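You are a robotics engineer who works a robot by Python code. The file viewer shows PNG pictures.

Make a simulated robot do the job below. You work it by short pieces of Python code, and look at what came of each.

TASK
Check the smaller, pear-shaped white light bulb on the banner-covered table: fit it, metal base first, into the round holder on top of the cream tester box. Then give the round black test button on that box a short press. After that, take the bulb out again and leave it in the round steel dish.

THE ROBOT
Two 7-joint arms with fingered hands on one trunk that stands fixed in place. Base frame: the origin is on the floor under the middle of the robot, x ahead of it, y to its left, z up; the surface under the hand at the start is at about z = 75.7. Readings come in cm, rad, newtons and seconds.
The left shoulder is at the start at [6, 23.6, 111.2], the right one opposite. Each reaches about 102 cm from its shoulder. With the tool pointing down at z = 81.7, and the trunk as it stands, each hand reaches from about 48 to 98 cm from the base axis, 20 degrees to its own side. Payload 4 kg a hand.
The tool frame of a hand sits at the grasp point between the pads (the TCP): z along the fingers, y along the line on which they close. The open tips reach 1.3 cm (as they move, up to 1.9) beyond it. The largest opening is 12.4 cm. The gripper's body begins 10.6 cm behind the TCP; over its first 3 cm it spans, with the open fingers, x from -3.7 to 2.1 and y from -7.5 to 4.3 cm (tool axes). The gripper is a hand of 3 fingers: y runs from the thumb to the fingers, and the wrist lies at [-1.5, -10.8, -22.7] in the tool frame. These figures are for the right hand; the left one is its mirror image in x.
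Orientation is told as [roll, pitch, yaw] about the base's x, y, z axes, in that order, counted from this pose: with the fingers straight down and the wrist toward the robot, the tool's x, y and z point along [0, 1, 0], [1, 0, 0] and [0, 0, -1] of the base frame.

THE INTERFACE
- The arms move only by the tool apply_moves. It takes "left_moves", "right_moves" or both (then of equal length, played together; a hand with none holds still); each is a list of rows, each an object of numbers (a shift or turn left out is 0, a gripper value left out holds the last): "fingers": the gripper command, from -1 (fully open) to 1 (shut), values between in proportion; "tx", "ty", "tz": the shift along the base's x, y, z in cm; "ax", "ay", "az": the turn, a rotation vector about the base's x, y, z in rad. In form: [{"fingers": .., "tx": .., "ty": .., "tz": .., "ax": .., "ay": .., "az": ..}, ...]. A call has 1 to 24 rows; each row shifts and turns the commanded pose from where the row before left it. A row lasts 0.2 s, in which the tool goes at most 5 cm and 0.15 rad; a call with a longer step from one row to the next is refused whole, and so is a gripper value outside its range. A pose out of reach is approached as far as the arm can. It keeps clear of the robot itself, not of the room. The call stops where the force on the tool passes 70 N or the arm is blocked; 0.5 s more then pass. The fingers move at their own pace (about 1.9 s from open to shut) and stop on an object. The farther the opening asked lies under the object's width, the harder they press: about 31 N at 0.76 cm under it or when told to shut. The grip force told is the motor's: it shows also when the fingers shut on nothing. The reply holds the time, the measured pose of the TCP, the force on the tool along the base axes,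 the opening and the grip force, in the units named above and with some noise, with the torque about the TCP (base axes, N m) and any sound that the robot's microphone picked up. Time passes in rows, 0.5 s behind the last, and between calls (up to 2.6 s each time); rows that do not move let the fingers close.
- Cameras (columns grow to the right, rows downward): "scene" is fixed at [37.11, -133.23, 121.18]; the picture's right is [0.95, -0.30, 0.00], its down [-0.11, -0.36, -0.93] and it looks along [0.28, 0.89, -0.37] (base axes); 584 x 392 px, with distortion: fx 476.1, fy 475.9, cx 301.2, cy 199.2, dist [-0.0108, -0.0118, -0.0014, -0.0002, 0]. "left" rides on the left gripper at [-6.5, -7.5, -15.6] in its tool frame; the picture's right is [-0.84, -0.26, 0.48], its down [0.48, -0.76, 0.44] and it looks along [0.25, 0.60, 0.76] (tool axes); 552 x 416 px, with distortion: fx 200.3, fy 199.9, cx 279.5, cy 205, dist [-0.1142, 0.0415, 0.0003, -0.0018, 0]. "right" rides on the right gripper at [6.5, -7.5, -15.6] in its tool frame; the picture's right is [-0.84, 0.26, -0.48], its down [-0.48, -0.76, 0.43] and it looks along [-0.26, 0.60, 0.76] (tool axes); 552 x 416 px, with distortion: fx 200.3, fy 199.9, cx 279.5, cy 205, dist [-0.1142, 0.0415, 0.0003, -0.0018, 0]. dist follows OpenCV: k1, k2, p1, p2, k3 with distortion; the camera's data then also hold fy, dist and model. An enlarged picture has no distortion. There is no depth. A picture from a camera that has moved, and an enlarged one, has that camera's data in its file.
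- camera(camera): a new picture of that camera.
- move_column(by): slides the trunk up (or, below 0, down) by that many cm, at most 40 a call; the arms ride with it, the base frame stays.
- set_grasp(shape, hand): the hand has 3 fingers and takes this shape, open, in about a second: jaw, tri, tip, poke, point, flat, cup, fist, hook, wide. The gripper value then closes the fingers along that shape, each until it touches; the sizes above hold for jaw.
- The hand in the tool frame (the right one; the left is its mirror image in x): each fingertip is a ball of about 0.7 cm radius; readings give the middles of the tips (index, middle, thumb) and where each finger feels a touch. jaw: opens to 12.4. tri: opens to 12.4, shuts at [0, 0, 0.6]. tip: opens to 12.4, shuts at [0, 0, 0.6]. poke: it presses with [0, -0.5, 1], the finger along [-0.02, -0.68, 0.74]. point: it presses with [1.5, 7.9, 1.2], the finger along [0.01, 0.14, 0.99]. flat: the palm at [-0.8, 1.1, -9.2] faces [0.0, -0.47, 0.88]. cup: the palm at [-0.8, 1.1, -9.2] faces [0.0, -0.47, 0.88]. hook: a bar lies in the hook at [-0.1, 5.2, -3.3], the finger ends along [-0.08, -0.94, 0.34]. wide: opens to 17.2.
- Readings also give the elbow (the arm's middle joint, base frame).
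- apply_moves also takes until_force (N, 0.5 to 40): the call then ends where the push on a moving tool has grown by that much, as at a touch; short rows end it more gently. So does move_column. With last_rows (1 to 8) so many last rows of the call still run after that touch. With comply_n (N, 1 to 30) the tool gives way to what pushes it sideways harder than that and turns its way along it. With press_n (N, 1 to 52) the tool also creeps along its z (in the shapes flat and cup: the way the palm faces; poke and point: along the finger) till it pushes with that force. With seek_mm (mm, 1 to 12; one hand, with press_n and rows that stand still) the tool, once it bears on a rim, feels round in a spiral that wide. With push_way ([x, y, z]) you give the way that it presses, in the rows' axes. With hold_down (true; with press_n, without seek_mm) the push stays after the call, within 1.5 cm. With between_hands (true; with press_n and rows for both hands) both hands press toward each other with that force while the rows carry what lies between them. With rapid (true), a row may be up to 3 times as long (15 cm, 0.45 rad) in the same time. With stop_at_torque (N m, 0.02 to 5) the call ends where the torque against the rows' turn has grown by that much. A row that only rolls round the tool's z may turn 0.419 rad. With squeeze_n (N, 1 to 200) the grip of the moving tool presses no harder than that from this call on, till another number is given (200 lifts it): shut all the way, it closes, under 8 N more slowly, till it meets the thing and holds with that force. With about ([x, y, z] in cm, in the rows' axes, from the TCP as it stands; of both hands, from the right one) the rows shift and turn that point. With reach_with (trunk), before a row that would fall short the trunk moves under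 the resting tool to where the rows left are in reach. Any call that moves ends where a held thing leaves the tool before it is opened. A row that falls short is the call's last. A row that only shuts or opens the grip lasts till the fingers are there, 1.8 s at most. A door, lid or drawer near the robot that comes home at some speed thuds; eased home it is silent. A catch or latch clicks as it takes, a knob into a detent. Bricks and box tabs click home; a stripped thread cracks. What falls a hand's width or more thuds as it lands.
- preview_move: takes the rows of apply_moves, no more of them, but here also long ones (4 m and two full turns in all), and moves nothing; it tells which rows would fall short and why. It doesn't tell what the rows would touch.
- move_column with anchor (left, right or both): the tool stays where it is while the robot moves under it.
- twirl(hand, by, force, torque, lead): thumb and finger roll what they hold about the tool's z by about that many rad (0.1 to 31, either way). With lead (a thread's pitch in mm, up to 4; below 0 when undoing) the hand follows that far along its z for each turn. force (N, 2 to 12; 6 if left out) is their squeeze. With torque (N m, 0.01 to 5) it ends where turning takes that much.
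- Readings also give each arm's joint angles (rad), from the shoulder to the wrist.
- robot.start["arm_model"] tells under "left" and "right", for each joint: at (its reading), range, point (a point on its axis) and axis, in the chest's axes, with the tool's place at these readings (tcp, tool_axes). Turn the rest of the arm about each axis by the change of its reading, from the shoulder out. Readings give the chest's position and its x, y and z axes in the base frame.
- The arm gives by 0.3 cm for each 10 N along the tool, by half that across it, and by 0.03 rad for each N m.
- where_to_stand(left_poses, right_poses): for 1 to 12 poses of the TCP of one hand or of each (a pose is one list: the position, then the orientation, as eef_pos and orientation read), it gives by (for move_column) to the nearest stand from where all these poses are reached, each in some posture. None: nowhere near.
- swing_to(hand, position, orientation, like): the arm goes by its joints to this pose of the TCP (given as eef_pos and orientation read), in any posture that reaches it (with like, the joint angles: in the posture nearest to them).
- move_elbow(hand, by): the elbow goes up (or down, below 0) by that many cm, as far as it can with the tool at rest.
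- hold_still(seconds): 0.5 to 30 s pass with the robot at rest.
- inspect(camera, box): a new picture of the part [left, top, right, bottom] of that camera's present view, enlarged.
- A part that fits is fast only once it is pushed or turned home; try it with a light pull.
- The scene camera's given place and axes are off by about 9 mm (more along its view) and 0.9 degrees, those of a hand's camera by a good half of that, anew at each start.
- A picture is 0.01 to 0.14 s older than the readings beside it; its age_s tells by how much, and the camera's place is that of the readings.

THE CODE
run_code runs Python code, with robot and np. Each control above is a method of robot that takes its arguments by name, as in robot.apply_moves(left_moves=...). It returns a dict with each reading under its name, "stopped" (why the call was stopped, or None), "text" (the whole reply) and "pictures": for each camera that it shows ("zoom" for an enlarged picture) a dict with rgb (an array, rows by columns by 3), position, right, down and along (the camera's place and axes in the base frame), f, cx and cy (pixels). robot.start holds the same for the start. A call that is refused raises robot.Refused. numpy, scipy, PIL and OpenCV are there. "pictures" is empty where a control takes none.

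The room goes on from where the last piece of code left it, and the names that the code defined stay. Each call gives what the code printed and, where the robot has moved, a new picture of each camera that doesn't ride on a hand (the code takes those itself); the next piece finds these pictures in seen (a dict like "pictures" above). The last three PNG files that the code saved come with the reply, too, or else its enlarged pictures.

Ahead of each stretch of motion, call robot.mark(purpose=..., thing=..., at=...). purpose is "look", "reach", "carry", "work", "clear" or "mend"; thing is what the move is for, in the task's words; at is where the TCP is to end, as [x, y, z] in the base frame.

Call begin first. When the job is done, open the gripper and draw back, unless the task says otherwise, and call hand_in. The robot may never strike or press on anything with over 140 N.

Request:
begin()

```text
The code runs in /workdir/runs/start0.
t: 0.0
left_eef_pos: [59.69, -4.49, 110.17]
left_orientation: [0.003, 0.002, 0.0]
left_contact_force: [-0.2, 0.1, 0.0]
left_wrist_torque: [-0.02, 0.01, -0.01]
left_grip_width: 12.38
left_grip_force: 0.1
left_shape: jaw
left_fingertips: [[-0.83, 6.95, 0.54], [0.86, 6.88, 0.51], [0.09, -6.93, 0.21]]
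left_joint angles: [-0.754, 0.517, -0.143, 1.772, -0.935, 0.703, 1.215]
left_elbow: [23.14, 20.15, 146.93]
right_eef_pos: [37.41, -54.27, 105.26]
right_orientation: [0.002, 0.002, -0.001]
right_contact_force: [0.8, 0.0, -0.3]
right_wrist_torque: [-0.01, 0.01, -0.05]
right_grip_width: 12.35
right_grip_force: 0.0
right_shape: jaw
right_fingertips: [[0.81, 6.85, 0.53], [-0.88, 6.9, 0.52], [0.02, -6.93, 0.15]]
right_joint angles: [0.482, -0.19, -0.342, 2.208, 0.456, 0.482, -1.297]
right_elbow: [1.92, -36.41, 148.7]
trunk travel left (down, up): [-47.5, 11.5]
chest position: [0.15, -0.09, 111.15]
chest axes: [[1.0, 0.0002, -0.0012], [-0.0002, 1.0, 0.0011], [0.0012, -0.0011, 1.0]]
at 0 s; pictures: scene
```

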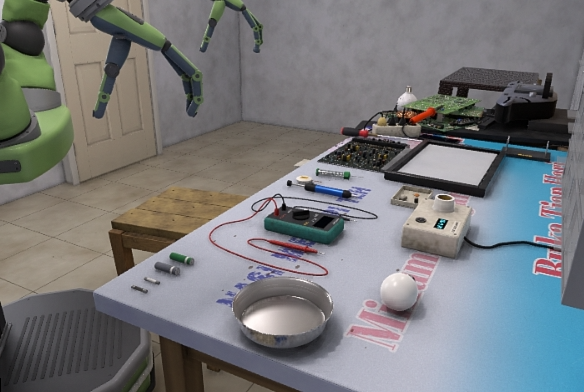

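```python
from PIL import Image
import cv2, json
def save(p,name,scale=1):
    im=Image.fromarray(np.asarray(p['rgb']).astype(np.uint8))
    if scale!=1: im=im.resize((int(im.width*scale),int(im.height*scale)),Image.LANCZOS)
    im.save(name)
print(robot.start.keys())
print(robot.start['arm_model'])
S=robot.start['pictures']['scene']
print({k:v for k,v in S.items() if k!='rgb'})
L0=robot.camera(camera='left')['pictures']['left']; R0=robot.camera(camera='right')['pictures']['right']
print({k:v for k,v in L0.items() if k!='rgb'})
print({k:v for k,v in R0.items() if k!='rgb'})
save(S,'s.png',2);save(L0,'l.png',2);save(R0,'r.png',2)
```

```text
dict_keys(['stopped', 'text', 't', 'left_eef_pos', 'left_orientation', 'left_contact_force', 'left_wrist_torque', 'left_grip_width', 'left_grip_force', 'left_shape', 'left_fingertips', 'left_joint angles', 'left_elbow', 'right_eef_pos', 'right_orientation', 'right_contact_force', 'right_wrist_torque', 'right_grip_width', 'right_grip_force', 'right_shape', 'right_fingertips', 'right_joint angles', 'right_elbow', 'trunk travel left (down, up)', 'chest position', 'chest axes', 'pictures', 'arm_model'])
{'left': {'at': [-0.75433, 0.51714, -0.14382, 1.77116, -0.93585, 0.70389, 1.21545], 'range': [[-2.25147, 2.25147], [-1.46608, 2.05949], [-2.56563, 2.56563], [0.03491, 2.56563], [-2.86234, 2.86234], [-2.00713, 2.00713], [-3.00197, 3.00197]], 'point': [[5.89, 17.76, -16.15], [5.87, 23.68, 0.01], [10.15, 23.46, 11.14], [23.0, 20.48, 35.96], [32.55, 12.7, 33.71], [48.7, -2.63, 21.8], [52.92, -2.64, 16.21]], 'axis': [[-0.0011, 0.3439, 0.939], [0.6851, 0.6842, -0.2498], [-0.3592, 0.019, -0.9331], [0.5872, 0.7817, -0.2102], [-0.6393, 0.6071, 0.4719], [0.748, 0.3487, 0.5648], [-0.6028, 0.0007, 0.7979]], 'slides': [False, False, False, False, False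, False, False], 'tcp': [59.48, -4.17, -0.86], 'tool_axes': [[-0.0002, 1.0, -0.0011], [1.0, 0.0002, 0.0012], [0.0012, -0.0011, -1.0]]}, 'right': {'at': [0.48206, -0.18954, -0.34174, 2.20749, 0.4564, 0.48171, -1.29643], 'range': [[-2.25147, 2.25147], [-1.46608, 2.05949], [-2.56563, 2.56563], [0.03491, 2.56563], [-2.86234, 2.86234], [-2.00713, 2.00713], [-3.00197, 3.00197]], 'point': [[5.89, -17.55, -16.11], [5.87, -23.44, 0.06], [3.87, -26.46, 11.42], [1.8, -36.44, 37.62], [10.36, -44.28, 32.94], [26.38, -55.56, 17.0], [30.6, -55.56, 11.41]], 'axis': [[0.0011, 0.3419, -0.9398], [0.4632, 0.8327, 0.3035], [-0.1681, -0.2536, 0.9526], [0.7281, 0.6195, 0.2934], [0.6343, -0.4465, -0.6311], [0.7681, 0.2716, 0.5799], [0.6027, -0.0008, -0.798]], 'slides': [False, False, False, False, False, False, False], 'tcp': [37.16, -54.07, -5.66], 'tool_axes': [[-0.0001, 1.0, -0.0011], [1.0, 0.0001, 0.0011], [0.0011, -0.0011, -1.0]]}}
{'position': array([  37.11, -133.23,  121.18]), 'right': array([ 0.9536, -0.301 ,  0.    ]), 'down': array([-0.1121, -0.3552, -0.928 ]), 'along': array([ 0.2793,  0.885 , -0.3725]), 'f': 476.1, 'cx': 301.2, 'cy': 199.2, 'fy': 475.9, 'dist': array([-0.0108, -0.0118, -0.0014, -0.0002,  0.    ]), 'model': 'radial', 'age_s': 0.126}
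{'position': array([ 52.16, -10.97, 125.74]), 'right': array([-0.257 , -0.8368, -0.4835]), 'down': array([-0.7602,  0.4839, -0.4334]), 'along': array([ 0.5967,  0.2562, -0.7605]), 'f': 200.3, 'cx': 279.5, 'cy': 205.0, 'fy': 199.9, 'dist': array([-0.1142,  0.0415,  0.0003, -0.0018,  0.    ]), 'model': 'radial', 'age_s': 0.121}
{'position': array([ 29.82, -47.84, 120.86]), 'right': array([ 0.2562, -0.8379,  0.4819]), 'down': array([-0.7606, -0.4825, -0.4344]), 'along': array([ 0.5966, -0.2552, -0.7609]), 'f': 200.3, 'cx': 279.5, 'cy': 205.0, 'fy': 199.9, 'dist': array([-0.1142,  0.0415,  0.0003, -0.0018,  0.    ]), 'model': 'radial', 'age_s': 0.126}
at 0 s; pictures: s.png, l.png, r.png
```

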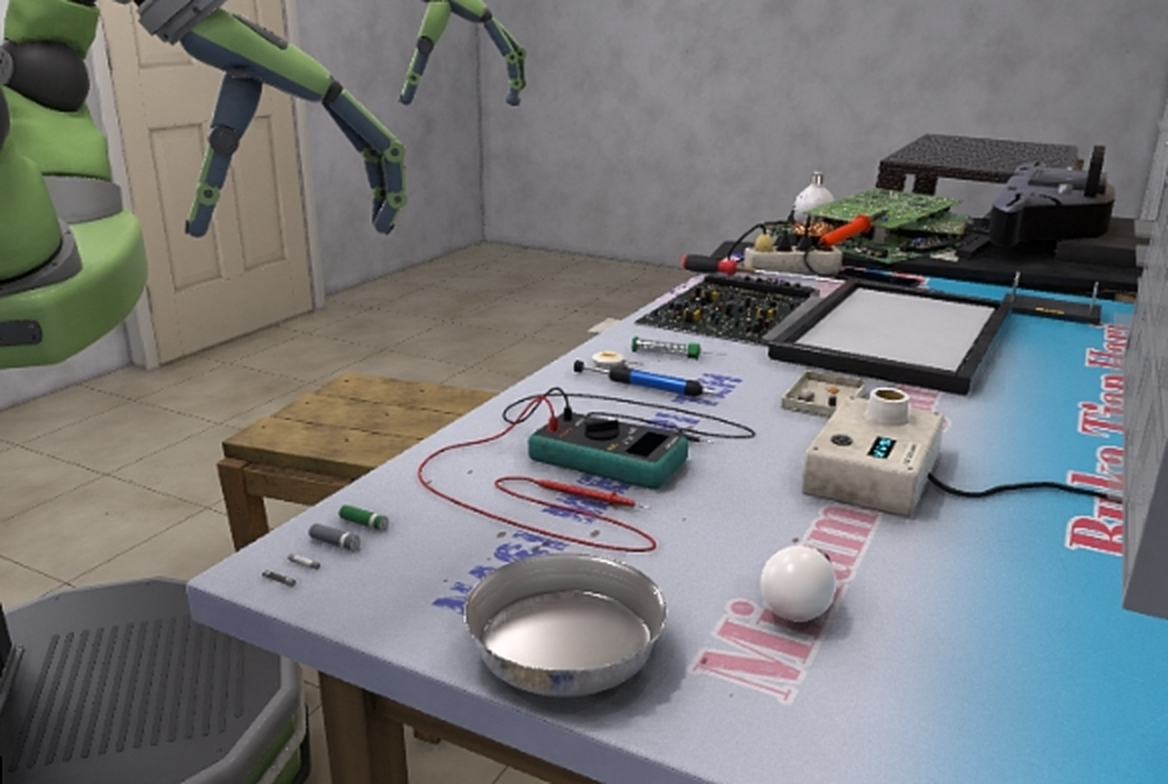

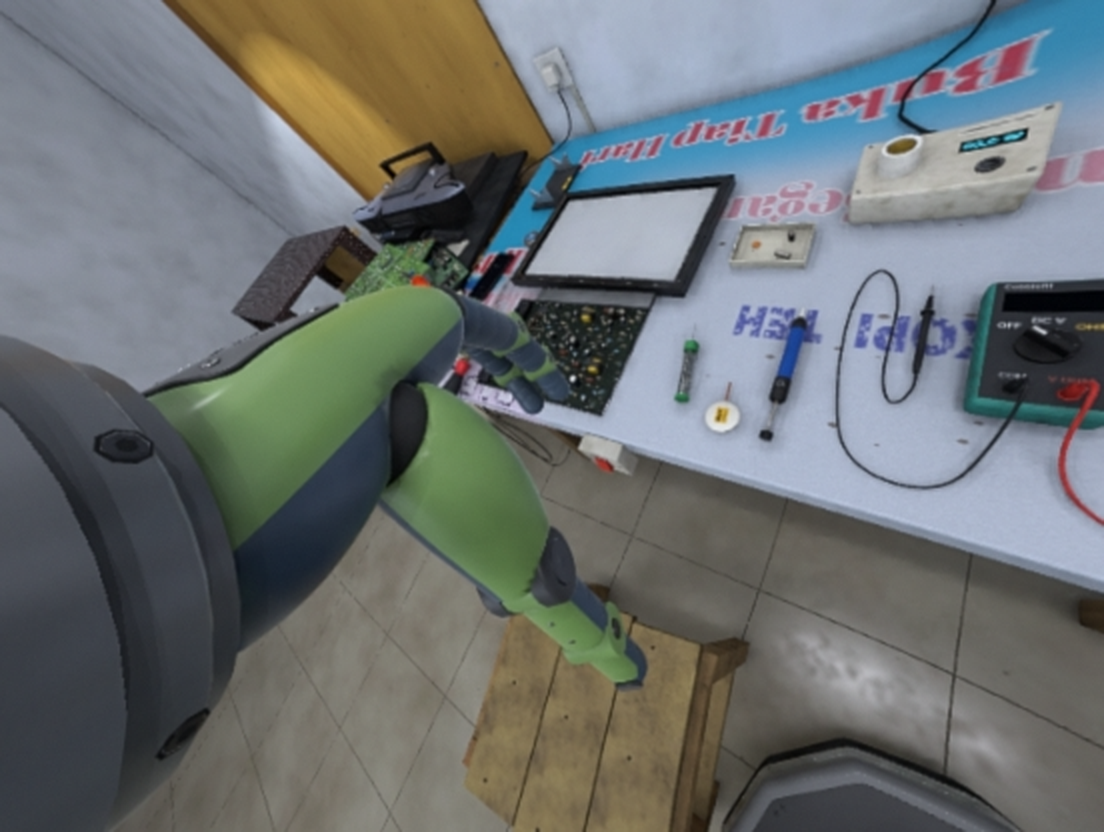

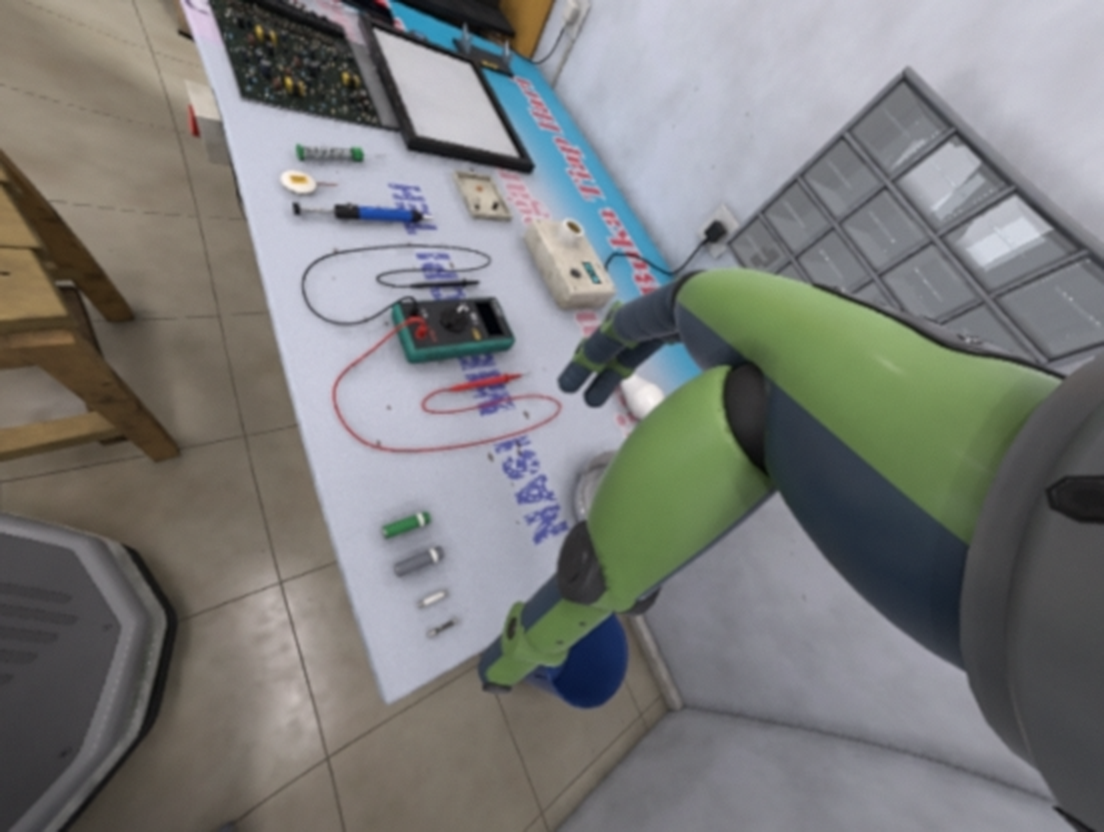

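```python
def zoom(cam,box,name=None):
    r=robot.inspect(camera=cam,box=box); p=r['pictures']['zoom']
    if name: save(p,name)
    return p
Zb=zoom('scene',[365,255,435,325],'a.png'); Zt=zoom('scene',[390,175,490,275],'b.png'); Zrb=zoom('right',[295,165,355,225],'c.png')
for z in (Zb,Zt,Zrb): print(z['rgb'].shape,{k:v for k,v in z.items() if k!='rgb'})
```

```text
(391, 584, 3) {'position': array([  37.11, -133.23,  121.18]), 'right': array([ 0.9536, -0.301 ,  0.    ]), 'down': array([-0.1121, -0.3552, -0.928 ]), 'along': array([ 0.2793,  0.885 , -0.3725]), 'f': 2644.7, 'cx': -258.2, 'cy': -310.3, 'age_s': 0.126}
(391, 584, 3) {'position': array([  37.11, -133.23,  121.18]), 'right': array([ 0.9536, -0.301 ,  0.    ]), 'down': array([-0.1121, -0.3552, -0.928 ]), 'along': array([ 0.2793,  0.885 , -0.3725]), 'f': 1857.9, 'cx': -250.9, 'cy': 94.2, 'age_s': 0.126}
(417, 552, 3) {'position': array([ 29.82, -47.84, 120.86]), 'right': array([ 0.2562, -0.8379,  0.4819]), 'down': array([-0.7606, -0.4825, -0.4344]), 'along': array([ 0.5966, -0.2552, -0.7609]), 'f': 1360.2, 'cx': -39.3, 'cy': 278.2, 'age_s': 0.126}
at 0 s; pictures: a.png, b.png, c.png
```

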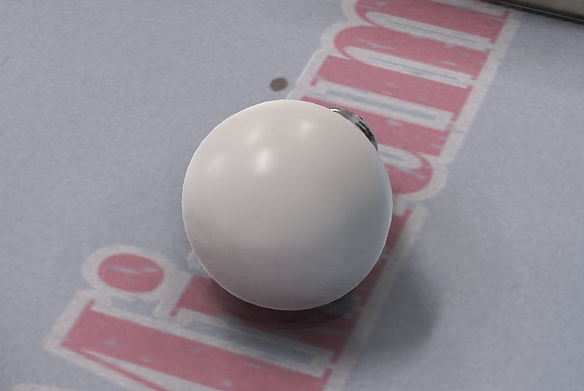

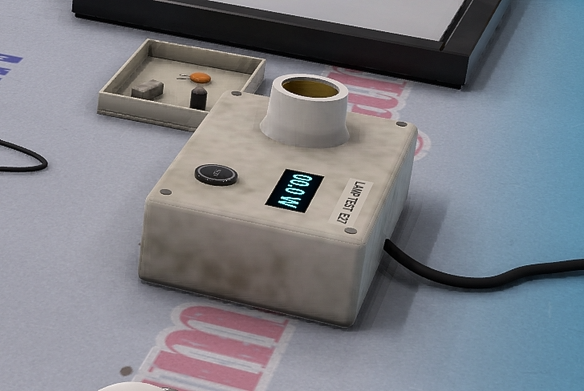

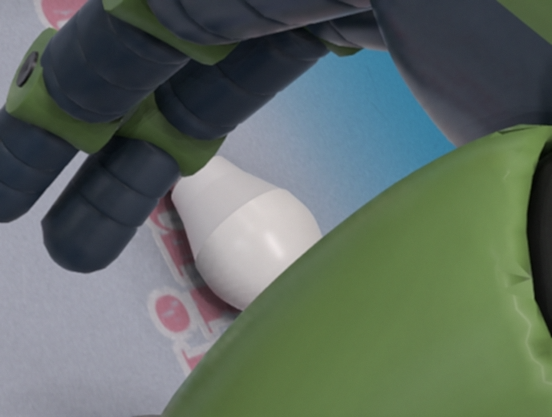

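```python
Zlt=zoom('left',[420,45,540,120],'a.png'); Zrt=zoom('right',[255,100,320,160],'b.png'); Zfar=zoom('scene',[380,75,440,130],'c.png')
for z in (Zlt,Zrt): print(z['rgb'].shape,{k:v for k,v in z.items() if k!='rgb'})
```

```text
(417, 552, 3) {'position': array([ 52.16, -10.97, 125.74]), 'right': array([-0.257 , -0.8368, -0.4835]), 'down': array([-0.7602,  0.4839, -0.4334]), 'along': array([ 0.5967,  0.2562, -0.7605]), 'f': 869.2, 'cx': -654.7, 'cy': 784.4, 'age_s': 0.121}
(417, 552, 3) {'position': array([ 29.82, -47.84, 120.86]), 'right': array([ 0.2562, -0.8379,  0.4819]), 'down': array([-0.7606, -0.4825, -0.4344]), 'along': array([ 0.5966, -0.2552, -0.7609]), 'f': 1311.9, 'cx': 220.4, 'cy': 714.6, 'age_s': 0.126}
at 0 s; pictures: a.png, b.png, c.png
```

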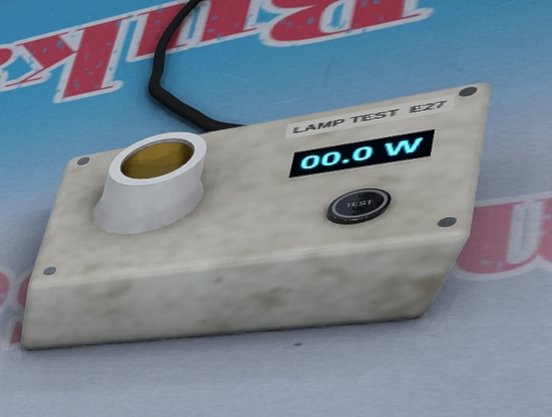

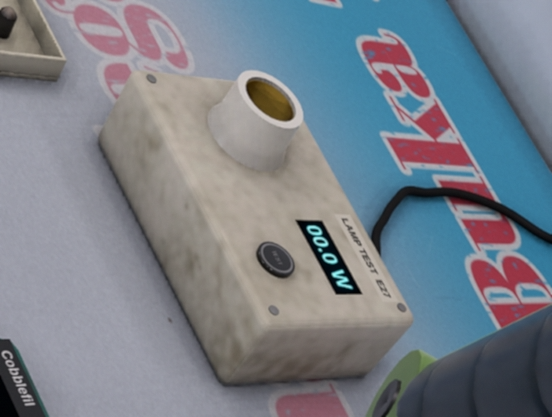

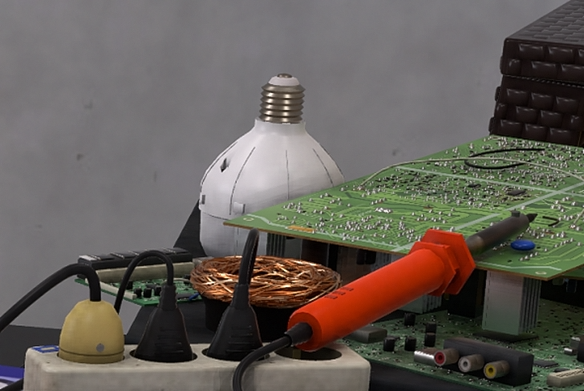

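```python
def ray(p,u,v):
    if 'dist' in p and p.get('dist') is not None:
        K=np.array([[p['f'],0,p['cx']],[0,p.get('fy',p['f']),p['cy']],[0,0,1.]])
        x,y=cv2.undistortPointsIter(np.array([[[u,v]]],float),K,np.array(p['dist'],float),None,None,(cv2.TERM_CRITERIA_COUNT|cv2.TERM_CRITERIA_EPS,100,1e-9))[0,0]
    else: x,y=(u-p['cx'])/p['f'],(v-p['cy'])/p['f']
    d=x*np.array(p['right'])+y*np.array(p['down'])+np.array(p['along'])
    return np.array(p['position'],float),d/np.linalg.norm(d)
def proj(p,X):
    X=np.atleast_2d(np.array(X,float))-np.array(p['position'])
    c=np.stack([X@p['right'],X@p['down'],X@p['along']],1)
    if 'dist' in p and p.get('dist') is not None:
        K=np.array([[p['f'],0,p['cx']],[0,p.get('fy',p['f']),p['cy']],[0,0,1.]])
        return cv2.projectPoints(c,np.zeros(3),np.zeros(3),K,np.array(p['dist'],float))[0][:,0]
    return np.stack([p['f']*c[:,0]/c[:,2]+p['cx'],p['f']*c[:,1]/c[:,2]+p['cy']],1)
def tri(*obs):
    A=np.zeros((3,3));b=np.zeros(3);rs=[]
    for p,u,v in obs:
        o,d=ray(p,u,v);M=np.eye(3)-np.outer(d,d);A+=M;b+=M@o;rs.append((o,M))
    X=np.linalg.solve(A,b)
    return X,[round(float(np.linalg.norm(M@(X-o))),2) for o,M in rs]
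def onz(p,u,v,z):
    o,d=ray(p,u,v);return o+d*(z-o[2])/d[2]
np.set_printoptions(precision=2,suppress=True)
pts={'holder':[(Zt,310,87),(Zlt,157,158),(Zrt,270,98)],
'button':[(Zt,216,173),(Zlt,359,204),(Zrt,276,258)],
'sFL':[(Zt,237,93),(Zlt,50,271),(Zrt,151,78)],
'sFR':[(Zt,166,191),(Zlt,448,222),(Zrt,274,310)],
'sBR':[(Zt,350,230),(Zlt,467,91),(Zrt,401,307)],
'sBL':[(Zt,402,124),(Zlt,83,160)]}
for k,o in pts.items():
    print(k,*tri(*o), '| hands only', *(tri(*o[1:]) if len(o)>2 else ''))
print('corner',tri((Zt,139,280),(Zlt,421,320),(Zrt,224,384)))
print('bulb',tri((Zb,287.5,204.5),(Zrb,259,250)))
o,d=ray(Zb,287.5,204.5)
for z in (78,78.5,78.7,79): 
    X=onz(Zb,287.5,204.5,z); print(X, np.linalg.norm(X-o)*105/2644.7*0.98)
```

```text
holder [ 94.96 -52.03  83.78] [0.23, 0.43, 0.6] | hands only [ 94.33 -51.7   84.35] [0.44, 0.44]
button [ 87.13 -55.98  81.4 ] [0.25, 0.4, 0.61] | hands only [ 86.73 -55.69  81.9 ] [0.46, 0.46]
sFL [ 94.19 -46.31  81.31] [0.21, 0.39, 0.55] | hands only [ 93.7 -46.1  81.8] [0.42, 0.42]
sFR [ 83.71 -56.89  81.22] [0.23, 0.42, 0.62] | hands only [ 83.38 -56.62  81.68] [0.48, 0.48]
sBR [ 90.23 -63.37  81.1 ] [0.27, 0.47, 0.7] | hands only [ 89.64 -62.9   81.74] [0.51, 0.51]
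sBL [100.62 -52.92  80.87] [0.13, 0.13] | hands only
corner (array([ 82.68, -56.93,  76.32]), [0.32, 0.47, 0.76])
bulb (array([ 72.31, -75.37,  79.09]), [0.5, 0.5])
[ 72.57 -74.39  78.  ] 3.157098062673797
[ 72.16 -75.07  78.5 ] 3.1205406511097187
[ 71.99 -75.34  78.7 ] 3.105917686484087
[ 71.75 -75.75  79.  ] 3.08398323954564
at 0 s; pictures: none, as the robot has not moved
```

```python
Zd=zoom('scene',[220,265,345,355],'a.png'); Zs2=zoom('scene',[85,235,205,315],'b.png'); Zr2=zoom('right',[170,245,270,360],'c.png')
```

```text
at 0 s; pictures: a.png, b.png, c.png
```

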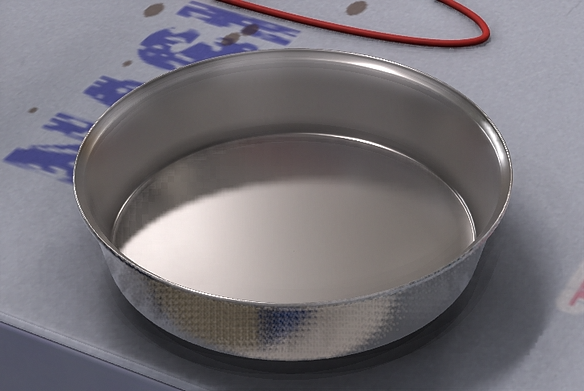

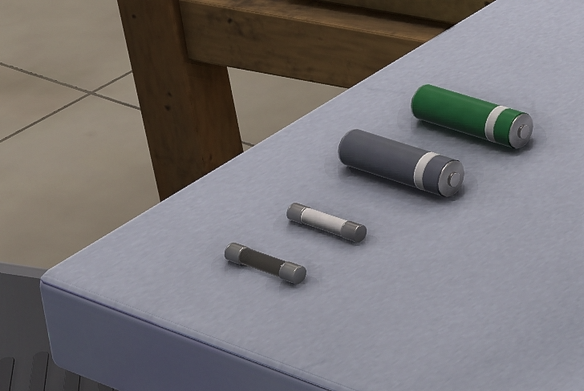

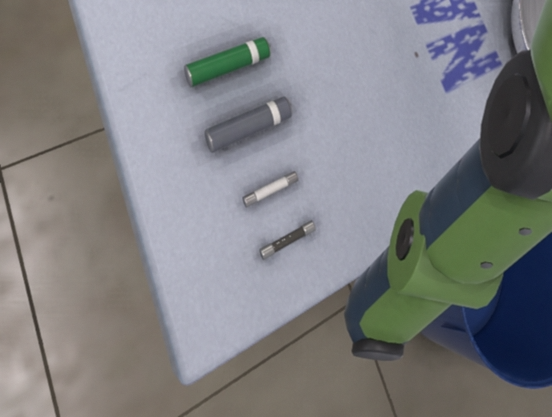

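```python
from scipy.spatial.transform import Rotation as Rot
RB=np.array([[0,1,0],[1,0,0],[0,0,-1.]]).T
def Rof(rpy): return Rot.from_euler('xyz',rpy).as_matrix()@RB
def rpyof(R): return Rot.from_matrix(R@RB.T).as_euler('xyz')
st=robot.start
def tips(r,h='right'):
    return np.array(r[h+'_eef_pos'])+np.array(r[h+'_fingertips'])@Rof(r[h+'_orientation']).T
Zf1=zoom('scene',[80,50,220,130]); Zf2=zoom('scene',[185,10,280,65]); Zf3=zoom('right',[220,150,340,360])
def draw(p,X,name,rad=None,scale=2,col=(255,0,0)):
    im=cv2.resize(np.ascontiguousarray(p['rgb']).astype(np.uint8),None,fx=scale,fy=scale,interpolation=cv2.INTER_CUBIC)
    X=np.atleast_2d(X)
    for x,uv in zip(X,proj(p,X)):
        c=tuple(int(round(t)) for t in (uv+.5)*scale-.5)
        cv2.circle(im,c,1,col,-1)
        if rad: cv2.circle(im,c,int(round(scale*rad*p['f']/((x-p['position'])@p['along']))),col,1)
    Image.fromarray(im).save(name)
draw(Zf1,tips(st),'a.png',0.7);draw(Zf2,tips(st,'left'),'b.png',0.7);draw(Zf3,tips(st),'c.png',0.7)
print(proj(Zf1,tips(st)),proj(Zf2,tips(st,'left')),proj(Zf3,tips(st)))
```

```text
[[489.4  301.75]
 [495.29 310.12]
 [117.77 318.26]] [[473.94 305.83]
 [463.48 301.63]
 [145.46 304.13]] [[284.78  84.26]
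 [308.17  97.48]
 [219.1  358.33]]
at 0 s; pictures: a.png, b.png, c.png
```

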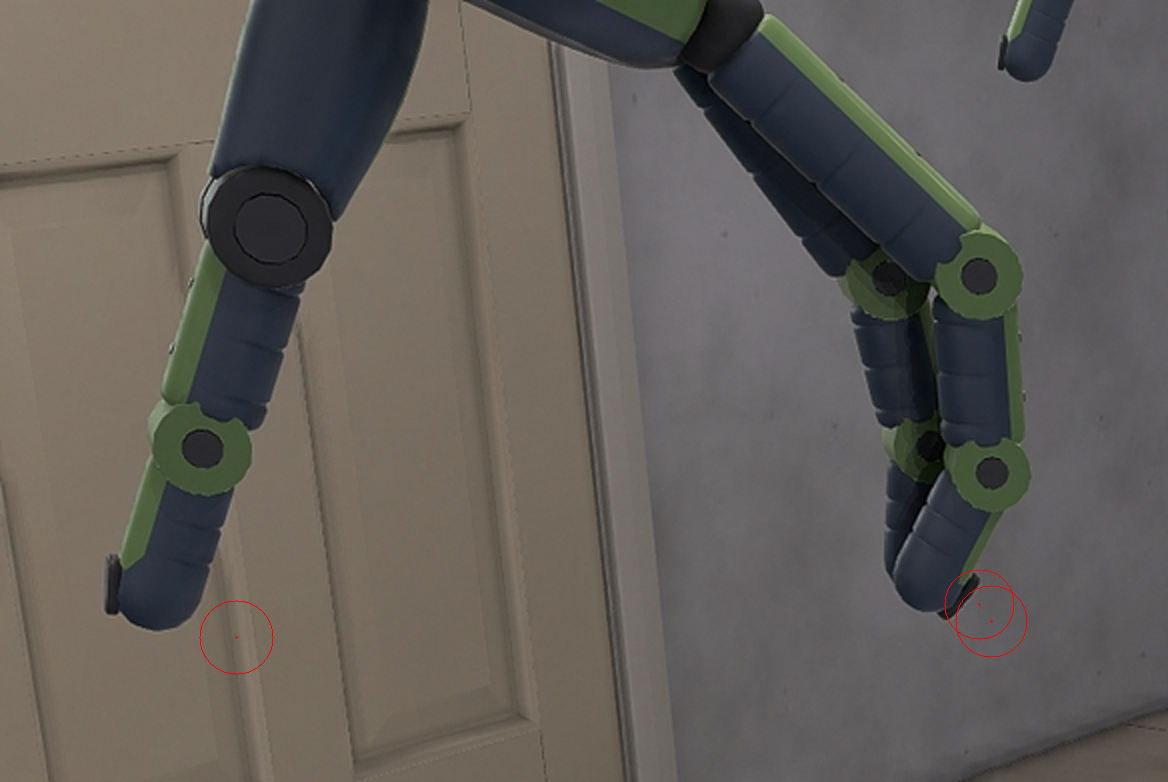

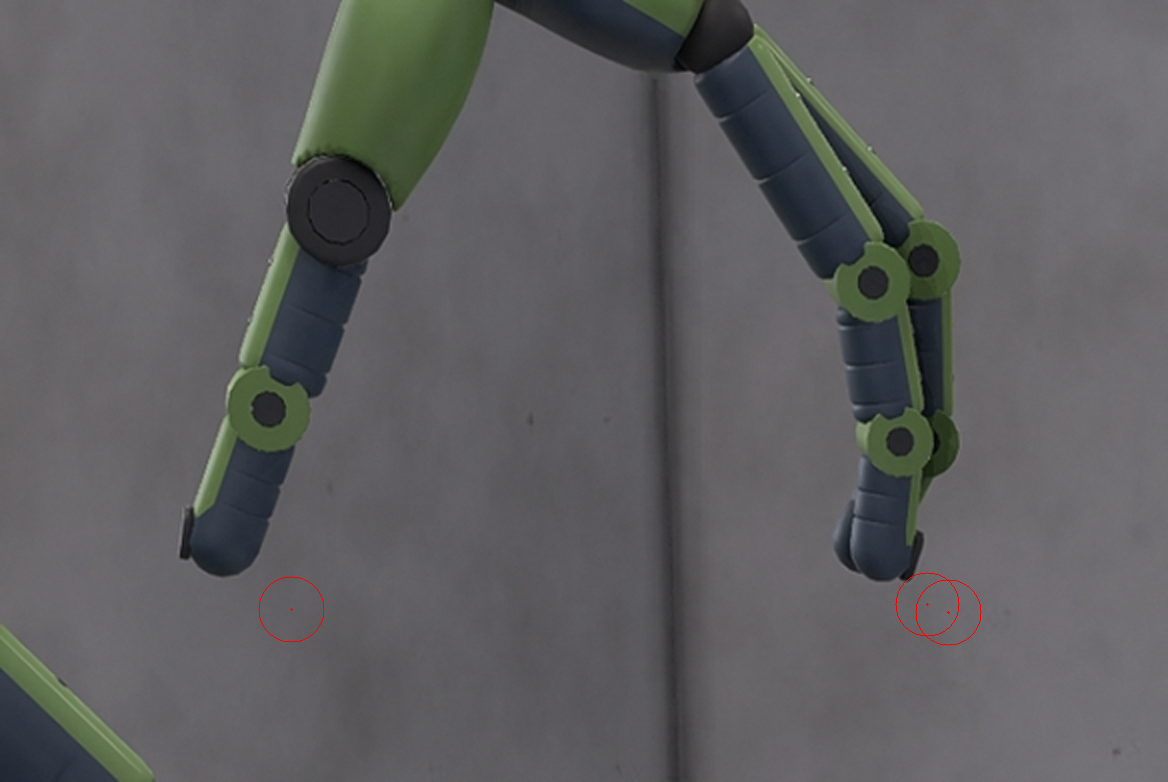

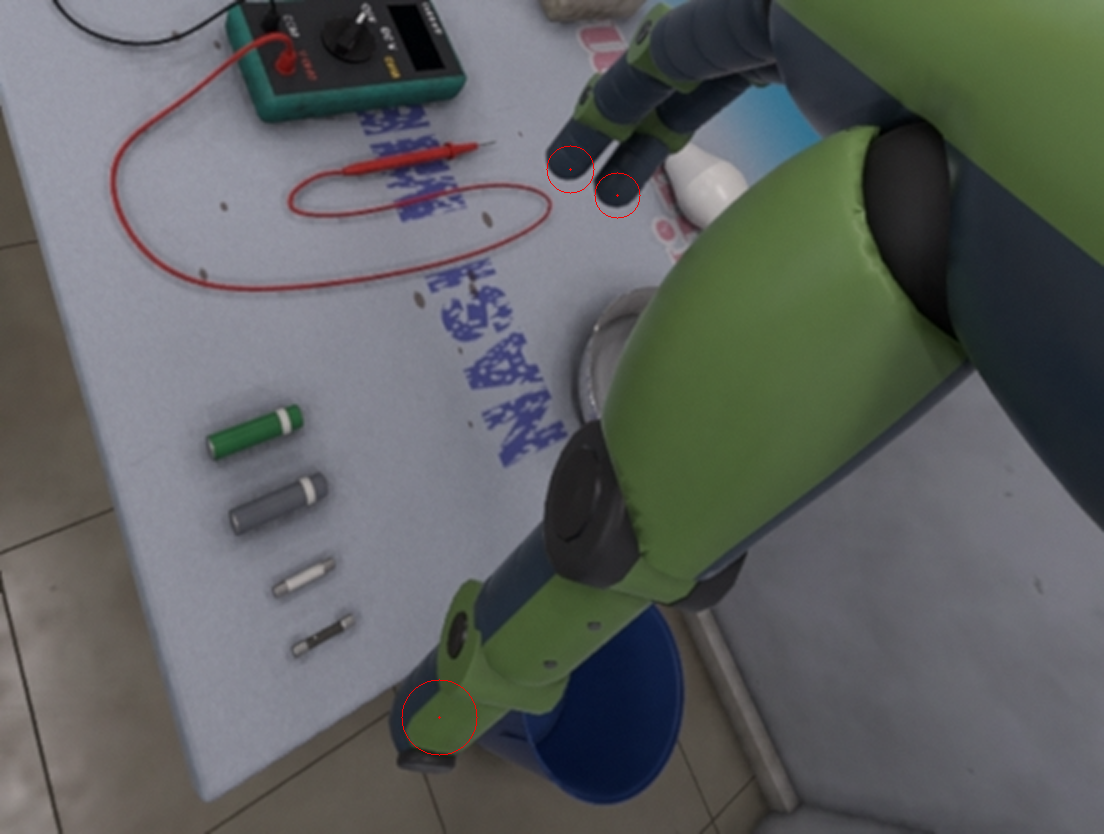

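```python
from scipy.optimize import least_squares
def tag(p,cam,r=None):
    p['cam']=cam
    if cam!='scene': p['Rt']=Rof(r[cam+'_orientation'])
    return p
for p in (S,Zb,Zt,Zfar,Zd,Zs2,Zf1,Zf2): tag(p,'scene')
for p in (R0,Zrb,Zrt,Zr2,Zf3): tag(p,'right',st)
for p in (L0,Zlt): tag(p,'left',st)
CAL={'scene':np.zeros(6),'right':np.zeros(6),'left':np.zeros(6)}
def cor(p,cal=None):
    c=(cal or CAL)[p['cam']]; q=dict(p)
    A=p.get('Rt',np.eye(3))
    Rm=Rot.from_rotvec(A@c[3:]).as_matrix()
    q['position']=np.array(p['position'])+A@c[:3]
    for k in('right','down','along'): q[k]=Rm@np.array(p[k])
    return q
h=lambda u,v:((u+.5)/2-.5,(v+.5)/2-.5)
OBS={k:list(v) for k,v in pts.items()}
OBS.update({'fuseD':[(Zs2,265,263),(Zr2,287,240)],'fuseW':[(Zs2,327,222),(Zr2,271,189)],
 'T_st1':[(Zd,357,8),(Zf3,*h(487,219))],'T_st2':[(Zd,153,10),(Zf3,*h(419,299))],'T_st3':[(Zd,127,63),(Zf3,*h(460,350))],'T_st4':[(Zd,33,110),(Zf3,*h(470,424))],
 'T_dot':[(Zb,130,272),(Zrb,171,312)],'T_sp':[(Zlt,298,344),(Zrt,171,320)]})
tr,tl=tips(st),tips(st,'left')
KNOWN=[(Zf1,tr[2],*h(163,588),.15),(Zf1,tr[1],*h(931,577),.15),(Zf2,tl[2],*h(226,540),.15),(Zf2,tl[0],*h(881,551),.15),
 (Zf3,tr[0],*h(570,157),.12),(Zf3,tr[1],*h(618,185),.12),(Zf3,tr[2],*h(432,718),.2)]
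def resid(p,X,u,v):
    o,d=ray(p,u,v); w=X-o; e=w-(w@d)*d
    return e,np.linalg.norm(w)
def BA(verbose=True):
    global CAL,PT,ZT
    keys=list(OBS); x0=np.concatenate([CAL['scene'],CAL['right'],CAL['left'],[75.7]]+[tri(*[(cor(p),u,v) for p,u,v in OBS[k]])[0] for k in keys])
    def f(x):
        cal={'scene':x[:6],'right':x[6:12],'left':x[12:18]}; r=[]
        r+=list(x[:3]/.7)+list(x[3:6]/.011)+list(x[6:9]/.35)+list(x[9:12]/.006)+list(x[12:15]/.35)+list(x[15:18]/.006)+[(x[18]-75.7)/.2]
        cache={}
        def C(p):
            if id(p) not in cache: cache[id(p)]=cor(p,cal)
            return cache[id(p)]
        for i,k in enumerate(keys):
            X=x[19+3*i:22+3*i]
            for p,u,v in OBS[k]:
                e,D=resid(C(p),X,u,v); r+=list(e/(0.04+D*(0.0005 if p['cam']=='scene' else 0.002)))
            if k.startswith('T_'): r.append((X[2]-x[18])/.02)
        zs=[x[19+3*keys.index(k)+2] for k in('sFL','sFR','sBR','sBL')]
        r+=list((np.array(zs)-np.mean(zs))/.02)
        for p,X,u,v,s in KNOWN: r+=list(resid(C(p),X,u,v)[0]/s)
        return np.array(r)
    s=least_squares(f,x0,x_scale=np.r_[[1,1,1,.01,.01,.01]*3,np.ones(len(x0)-18)]);x=s.x
    CAL={'scene':x[:6],'right':x[6:12],'left':x[12:18]};ZT=x[18]
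    PT={k:x[19+3*i:22+3*i] for i,k in enumerate(keys)}
    if verbose:
        print('cost',s.cost,'table',ZT)
        for k in CAL: print(k,CAL[k][:3],np.degrees(CAL[k][3:]))
        for k in keys: print(k,PT[k],[round(float(np.linalg.norm(resid(cor(p),PT[k],u,v)[0])),2) for p,u,v in OBS[k]])
        print([round(float(np.linalg.norm(resid(cor(p),X,u,v)[0])),2) for p,X,u,v,s in KNOWN])
BA()
print('bulb',tri((cor(Zb),287.5,204.5),(cor(Zrb),259,250)))
for z in (78.5,78.7,79): 
    X=onz(cor(Zb),287.5,204.5,z); o,d1=ray(cor(Zb),182.5,204.5);o,d2=ray(cor(Zb),392.5,204.5); print(X,np.linalg.norm(X-o)*np.linalg.norm(d1-d2)/2)
```

```text
cost 5.414403473198915 table 75.59008425864326
scene [ 0.52  0.58 -0.23] [-0.58 -0.48 -0.35]
right [-0.14  0.01  0.26] [ 0.27 -0.08  0.3 ]
left [ 0.05  0.26 -0.16] [-0.27 -0.12 -0.25]
holder [ 96.08 -52.59  83.16] [0.01, 0.05, 0.06]
button [ 88.12 -56.59  80.79] [0.0, 0.01, 0.01]
sFL [ 95.38 -46.81  80.6 ] [0.02, 0.03, 0.06]
sFR [ 84.68 -57.51  80.6 ] [0.03, 0.06, 0.02]
sBR [ 91.16 -64.01  80.6 ] [0.0, 0.04, 0.02]
sBL [101.87 -53.38  80.6 ] [0.02, 0.04]
fuseD [ 33.05 -58.79  75.91] [0.0, 0.01]
fuseW [ 35.2  -56.72  75.95] [0.0, 0.01]
T_st1 [ 61.19 -58.9   75.59] [0.02, 0.03]
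T_st2 [ 52.77 -56.55  75.59] [0.02, 0.07]
T_st3 [ 50.83 -60.43  75.59] [0.01, 0.03]
T_st4 [ 46.59 -62.76  75.59] [0.0, 0.01]
T_dot [ 69.17 -73.77  75.59] [0.0, 0.02]
T_sp [ 85.91 -53.73  75.59] [0.04, 0.03]
[0.04, 0.04, 0.09, 0.12, 0.02, 0.04, 0.16]
bulb (array([ 72.8 , -76.04,  78.62]), [0.04, 0.04])
[ 72.96 -75.84  78.5 ] 2.9643544286311436
[ 72.79 -76.1   78.7 ] 2.9503894665136285
[ 72.54 -76.51  79.  ] 2.929442023337355
at 0 s; pictures: none, as the robot has not moved
```

```python
nrm=lambda v:np.array(v,float)/np.linalg.norm(v)
n1=np.cross(ray(cor(Zb),287.5,204.5)[1],ray(cor(Zb),362,125)[1]); n2=np.cross(ray(cor(Zrb),259,250)[1],ray(cor(Zrb),196,175)[1])
a=nrm(np.cross(n1,n2)); a*=np.sign(a[1]); print(a,np.degrees(np.arctan2(a[1],a[0])),np.degrees(np.arcsin(a[2])))
def circfit(P):
    P=np.array(P)[:,:2];A=np.c_[2*P,np.ones(len(P))];s=np.linalg.lstsq(A,(P**2).sum(1),rcond=None)[0];r=np.sqrt(s[2]+s[:2]@s[:2]);return s[:2],r,np.abs(np.linalg.norm(P-s[:2],axis=1)-r).max()
rim=[(74,180),(300,48),(512,178),(290,305),(130,265),(460,262),(150,84),(450,88)]
for z in (79,79.5,80): print(z,circfit([onz(cor(Zd),u,v,z) for u,v in rim]))
print('dish bottom outer',circfit([onz(cor(Zd),u,v,75.9) for u,v in [(290,361),(200,346),(400,340),(130,305),(460,300)]]))
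print('dish bottom inner',circfit([onz(cor(Zd),u,v,75.9) for u,v in [(300,133),(200,152),(400,155),(115,235),(474,232)]]))
print('holder outer',circfit([onz(cor(Zt),u,v,83.16) for u,v in [(272,85),(348,90),(310,74),(310,101)]]))
print('holder inner',circfit([onz(cor(Zt),u,v,83.16) for u,v in [(281,85),(339,90),(310,78),(310,97)]]))
print('holder inner L',circfit([onz(cor(Zlt),u,v,83.16) for u,v in [(120,168),(194,149),(157,140),(157,177)]]))
print('button',circfit([onz(cor(Zt),u,v,80.9) for u,v in [(195,172),(237,175),(216,164),(216,182)]]))
Zc=zoom('scene',[500,0,584,392],'a.png'); Zc2=zoom('right',[330,20,552,230],'b.png'); tag(Zc,'scene'); tag(Zc2,'right',st)
```

```text
[ 0.68  0.69 -0.25] 45.33883442538871 -14.537396313443036
79 (array([ 54.08, -74.13]), np.float64(7.634153578871443), np.float64(0.12420769624222672))
79.5 (array([ 53.89, -74.82]), np.float64(7.543171520958545), np.float64(0.12272741795094788))
80 (array([ 53.69, -75.52]), np.float64(7.452189463044977), np.float64(0.12124713966044176))
dish bottom outer (array([ 54.18, -73.85]), np.float64(6.782317974166588), np.float64(0.018361450490280262))
dish bottom inner (array([ 54.12, -73.97]), np.float64(6.395416871636363), np.float64(0.06840244543101104))
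holder outer (array([ 96.05, -52.63]), np.float64(2.0351659945066607), np.float64(0.01912503285109013))
holder inner (array([ 96.04, -52.65]), np.float64(1.488399590780481), np.float64(0.043826848614640035))
holder inner L (array([ 96.07, -52.6 ]), np.float64(1.523446886189835), np.float64(0.014314892932594692))
button (array([ 87.99, -56.78]), np.float64(1.1109339939179204), np.float64(0.04422446085634091))
at 0 s; pictures: a.png, b.png
```

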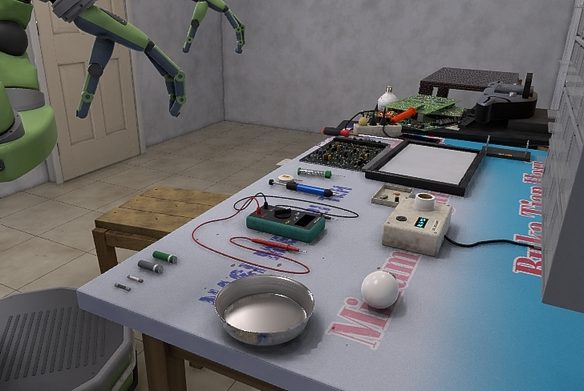

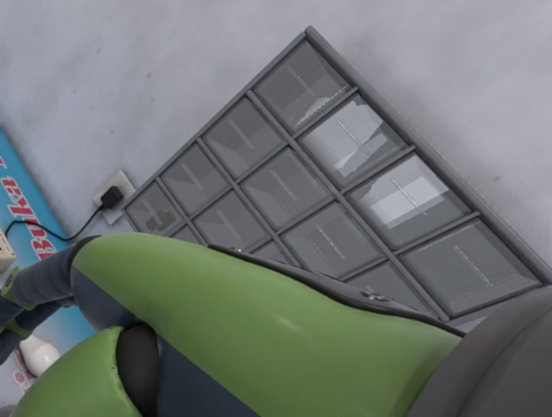

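```python
U=nrm([1,1,0]);W=nrm([1,-1,0]);Zv=np.array([0,0,1.])
def onplane(p,u,v,n,c):
    o,d=ray(p,u,v);return o+d*(c-o@n)/(d@n)
for w in (118,119.5,121):
    print(w,[ (lambda X:(round(X@U,1),round(X[2],1)))(onplane(cor(Zc2),u,v,W,w)) for u,v in [(308,28),(122,208),(551,280)]],(lambda X:(X@U,X[2]))(onplane(cor(S),562,304,W,w)))
print('bulb u,w',np.array([72.8,-76.05,0])@U,np.array([72.8,-76.05,0])@W,'holder',PT['holder']@U,PT['holder']@W)
AM=st['arm_model']['right']; q0=np.array(AM['at']); PTS=np.array(AM['point']);AX=np.array(AM['axis']);RNG=np.array(AM['range'])
CH=np.array(st['chest position']);CA=np.array(st['chest axes']).T
def FK(q,dz=0,full=False):
    R=np.eye(3);t=np.zeros(3);J=[]
    for i in range(7):
        J.append(CA@(R@PTS[i]+t)+CH+[0,0,dz])
        Ri=Rot.from_rotvec(nrm(AX[i])*(q[i]-q0[i])).as_matrix()
        t=t+R@(PTS[i]-Ri@PTS[i]);R=R@Ri
    p=CA@(R@np.array(AM['tcp'])+t)+CH+[0,0,dz];Rt=CA@R@np.array(AM['tool_axes']).T
    return (p,Rt,np.array(J)) if full else (p,Rt)
print(FK(q0))
def IK(p,R,qs,dz=0):
    def f(q):
        pp,RR=FK(q,dz);return np.r_[pp-p,30*Rot.from_matrix(RR@R.T).as_rotvec(),0.03*(q-qs)]
    s=least_squares(f,np.clip(qs,RNG[:,0]+.06,RNG[:,1]-.06),bounds=(RNG[:,0]+.05,RNG[:,1]-.05));return s.x,np.linalg.norm(s.fun[:6])
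def rv(axis,deg): return Rot.from_rotvec(nrm(axis)*np.radians(deg)).as_matrix()
BC=np.array([72.8,-76.05,78.6]); BA_=nrm([.68,.69,-.25]); HOL=np.array([96.06,-52.62,83.16])
SH=np.array([6.0,-23.55,111.2]); WR=np.array([-1.5,-10.8,-22.7])
def pickR(phi,pitch,yaw=0):
    R=rv(Zv,-45+yaw)@RB
    R=rv(W,phi)@R     # fingers lean toward the base of the bulb
    return rv(BA_,-pitch)@R
for phi in (0,10,20,30):
  for pitch in (0,10,20):
    R=pickR(phi,pitch); at=R.T@BA_; w=BC+R@WR
    hz=np.linalg.norm(np.cross(WR,at)); 
    print(phi,pitch,'z',R[:,2],'a_t',at,'wrist',w,'d',round(np.linalg.norm(w-SH),1),round(np.linalg.norm(w-SH+[0,0,10]),1),'| ins horiz',round(np.linalg.norm((HOL-SH)[:2])-hz,1),'wz',round(89-WR@at,1))
```

```text
118 [(np.float64(14.6), np.float64(124.3)), (np.float64(14.1), np.float64(98.1)), (np.float64(-20.1), np.float64(124.3))] (np.float64(-88.62362721002938), np.float64(133.31479486983562))
119.5 [(np.float64(15.3), np.float64(124.4)), (np.float64(14.7), np.float64(97.6)), (np.float64(-20.2), np.float64(124.4))] (np.float64(-75.2618811409922), np.float64(125.60803443139592))
121 [(np.float64(15.9), np.float64(124.4)), (np.float64(15.4), np.float64(97.0)), (np.float64(-20.4), np.float64(124.5))] (np.float64(-61.90013507195502), np.float64(117.9012739929562))
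bulb u,w -2.298097038856282 105.25284437961758 holder 30.754618877170014 105.12210805483743
(array([ 37.31, -54.15, 105.39]), array([[-0.,  1., -0.],
       [ 1.,  0.,  0.],
       [ 0., -0., -1.]]))
0 0 z [ 0.  0. -1.] a_t [ 0.97 -0.01  0.25] wrist [ 64.1  -69.47 101.3 ] d 74.7 74.1 | ins horiz 70.5 wz 96.0
0 10 z [ 0.12 -0.12 -0.99] a_t [ 0.97 -0.01  0.25] wrist [ 61.16 -67.35  99.16] d 71.5 70.5 | ins horiz 70.5 wz 96.0
0 20 z [ 0.25 -0.22 -0.94] a_t [ 0.97 -0.01  0.25] wrist [ 58.42 -65.63  96.46] d 68.8 67.4 | ins horiz 70.5 wz 96.0
10 0 z [ 0.12  0.12 -0.98] a_t [ 0.91 -0.01  0.41] wrist [ 61.33 -72.25 100.69] d 74.5 73.7 | ins horiz 71.8 wz 99.7
10 10 z [ 0.24  0.01 -0.97] a_t [ 0.91 -0.01  0.41] wrist [ 58.58 -70.3   98.58] d 71.5 70.4 | ins horiz 71.8 wz 99.7
10 20 z [ 0.35 -0.09 -0.93] a_t [ 0.91 -0.01  0.41] wrist [ 56.05 -68.76  95.93] d 69.2 67.7 | ins horiz 71.8 wz 99.7
20 0 z [ 0.24  0.24 -0.94] a_t [ 0.82 -0.01  0.57] wrist [ 58.68 -74.9   99.42] d 74.5 73.6 | ins horiz 73.7 wz 103.0
20 10 z [ 0.35  0.14 -0.93] a_t [ 0.82 -0.01  0.57] wrist [ 56.2  -73.22  97.33] d 72.0 70.7 | ins horiz 73.7 wz 103.0
20 20 z [ 0.45  0.05 -0.89] a_t [ 0.82 -0.01  0.57] wrist [ 53.95 -71.92  94.77] d 70.1 68.4 | ins horiz 73.7 wz 103.0
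30 0 z [ 0.35  0.35 -0.87] a_t [ 0.71 -0.01  0.7 ] wrist [ 56.22 -77.36  97.51] d 74.9 73.7 | ins horiz 76.0 wz 105.9
30 10 z [ 0.44  0.27 -0.85] a_t [ 0.71 -0.01  0.7 ] wrist [ 54.09 -76.    95.45] d 72.9 71.4 | ins horiz 76.0 wz 105.9
30 20 z [ 0.54  0.19 -0.82] a_t [ 0.71 -0.01  0.7 ] wrist [ 52.18 -75.    93.02] d 71.5 69.6 | ins horiz 76.0 wz 105.9
at 0 s; pictures: none, as the robot has not moved
```

```python
from scipy.spatial.transform import Slerp
from scipy.interpolate import PchipInterpolator
def pose(r): return np.array(r['right_eef_pos'],float),Rof(r['right_orientation'])
def rows_from(P,Rs,F=None):
    out=[]
    for i in range(1,len(P)):
        d=P[i]-P[i-1];w=Rot.from_matrix(Rs[i]@Rs[i-1].T).as_rotvec()
        r=dict(tx=float(d[0]),ty=float(d[1]),tz=float(d[2]),ax=float(w[0]),ay=float(w[1]),az=float(w[2]))
        if F is not None and F[i] is not None: r['fingers']=float(F[i])
        out.append(r)
    return out
def ease(n,a=0.25):
    t=(np.arange(n)+.5)/n;v=np.minimum(1,np.minimum(t,1-t)/a);v=np.sin(v*np.pi/2);return np.r_[0,np.cumsum(v)/v.sum()]
def bez(C,s):
    C=[np.array(c,float) for c in C]
    while len(C)>1: C=[(1-s)*a+s*b for a,b in zip(C[:-1],C[1:])]
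    return C[0]
def slerp(R0,R1,s): return Rot.from_rotvec(s*Rot.from_matrix(R1@R0.T).as_rotvec()).as_matrix()@R0
def path(C,R0,R1,n,rs=(0,1),a=0.25):
    ss=np.linspace(0,1,200);Q=np.array([bez(C,s) for s in ss]);L=np.r_[0,np.cumsum(np.linalg.norm(np.diff(Q,axis=0),axis=1))]+ss*1e-6
    e=ease(n,a);P=[bez(C,np.interp(t*L[-1],L,ss)) for t in e]
    Rs=[slerp(R0,R1,float(np.clip((t-rs[0])/(rs[1]-rs[0]),0,1))) for t in e]
    return P,Rs
def chk(rows): return 'n %d max step %.2f cm %.3f rad'%(len(rows),max(np.linalg.norm([r['tx'],r['ty'],r['tz']]) for r in rows),max(np.linalg.norm([r['ax'],r['ay'],r['az']]) for r in rows))
def align(a,b):
    c=np.cross(a,b);return Rot.from_rotvec(nrm(c)*np.arctan2(np.linalg.norm(c),a@b)).as_matrix()
fo=lambda w:1-2*w/12.4
Rp=pickR(14,8); Pp=BC-0.7*Rp[:,2]; Ppre=Pp-8*Rp[:,2]
p0,R0_=pose(st)
q,e=IK(Ppre,Rp,q0);print('pre',q,e);q,e=IK(Pp,Rp,q);print('pick',q,e);qp=q
for psi in (50,60,70,80,90):
    Ri=rv(Zv,psi)@align(BA_,-Zv)@Rp; Pi=HOL+[0,0,5.5]-0.7*Ri[:,2]
    qq=qp
    for s in np.linspace(0,1,8)[1:]: qq,e=IK(bez([Pp,Pp+[0,0,18],Pi+[0,0,10],Pi],s),slerp(Rp,Ri,s),qq)
    print(psi,'rot',round(np.degrees(Rot.from_matrix(Ri@Rp.T).magnitude())),'d',round(np.linalg.norm(Pi+Ri@WR-SH),1),qq,round(e,2),'elbow',FK(qq,full=True)[2][3],'z',Ri[:,2],'cam',Pi+Ri@[6.5,-7.5,-15.6])
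Ri=rv(Zv,70)@align(BA_,-Zv)@Rp; Pi=HOL+[0,0,5.5]-0.7*Ri[:,2]
rows=rows_from([p0,Ppre,Pp,Pp+[0,0,8],Pi+[0,0,5],Pi],[R0_,Rp,Rp,Rp,Ri,Ri])
pv=robot.preview_move(right_moves=rows);print(pv['text'])
```

```text
pre [ 0.62  0.88 -0.28  1.07  0.86  0.25 -0.74] 0.00012587585276270898
pick [ 0.67  1.05 -0.21  0.95  0.88  0.2  -0.78] 1.3233439218229173e-05
50 rot 88 d 76.6 [-0.03  1.64 -1.57  0.48  0.43  0.28 -0.33] 0.0 elbow [ 45.79 -25.05 107.63] z [ 0.21 -0.85 -0.48] cam [ 84.73 -37.39  90.66]
60 rot 94 d 74.5 [-0.06  1.44 -1.02  0.74  0.48 -0.05 -1.  ] 0.0 elbow [ 45.84 -25.37 113.96] z [ 0.35 -0.81 -0.48] cam [ 82.26 -39.59  90.66]
70 rot 99 d 73.2 [ 0.16  1.22 -0.33  0.86  0.14 -0.2  -1.4 ] 0.0 elbow [ 43.95 -33.93 118.24] z [ 0.49 -0.73 -0.48] cam [ 80.21 -42.18  90.66]
80 rot 105 d 72.7 [ 0.44  1.18  0.24  0.9  -0.21 -0.15 -1.65] 0.0 elbow [ 40.95 -42.06 116.92] z [ 0.61 -0.64 -0.48] cam [ 78.64 -45.09  90.66]
90 rot 112 d 73.1 [ 0.67  1.26  0.74  0.86 -0.36  0.04 -2.02] 0.0 elbow [ 38.15 -47.25 112.33] z [ 0.71 -0.52 -0.48] cam [ 77.6  -48.23  90.66]
every row is in reach
right fingertips at the last pose, as now bent (base frame): [[101.4, -48.3, 88.3], [101.8, -49.0, 89.7], [89.9, -56.0, 89.0]]
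at 0 s; pictures: scene
```

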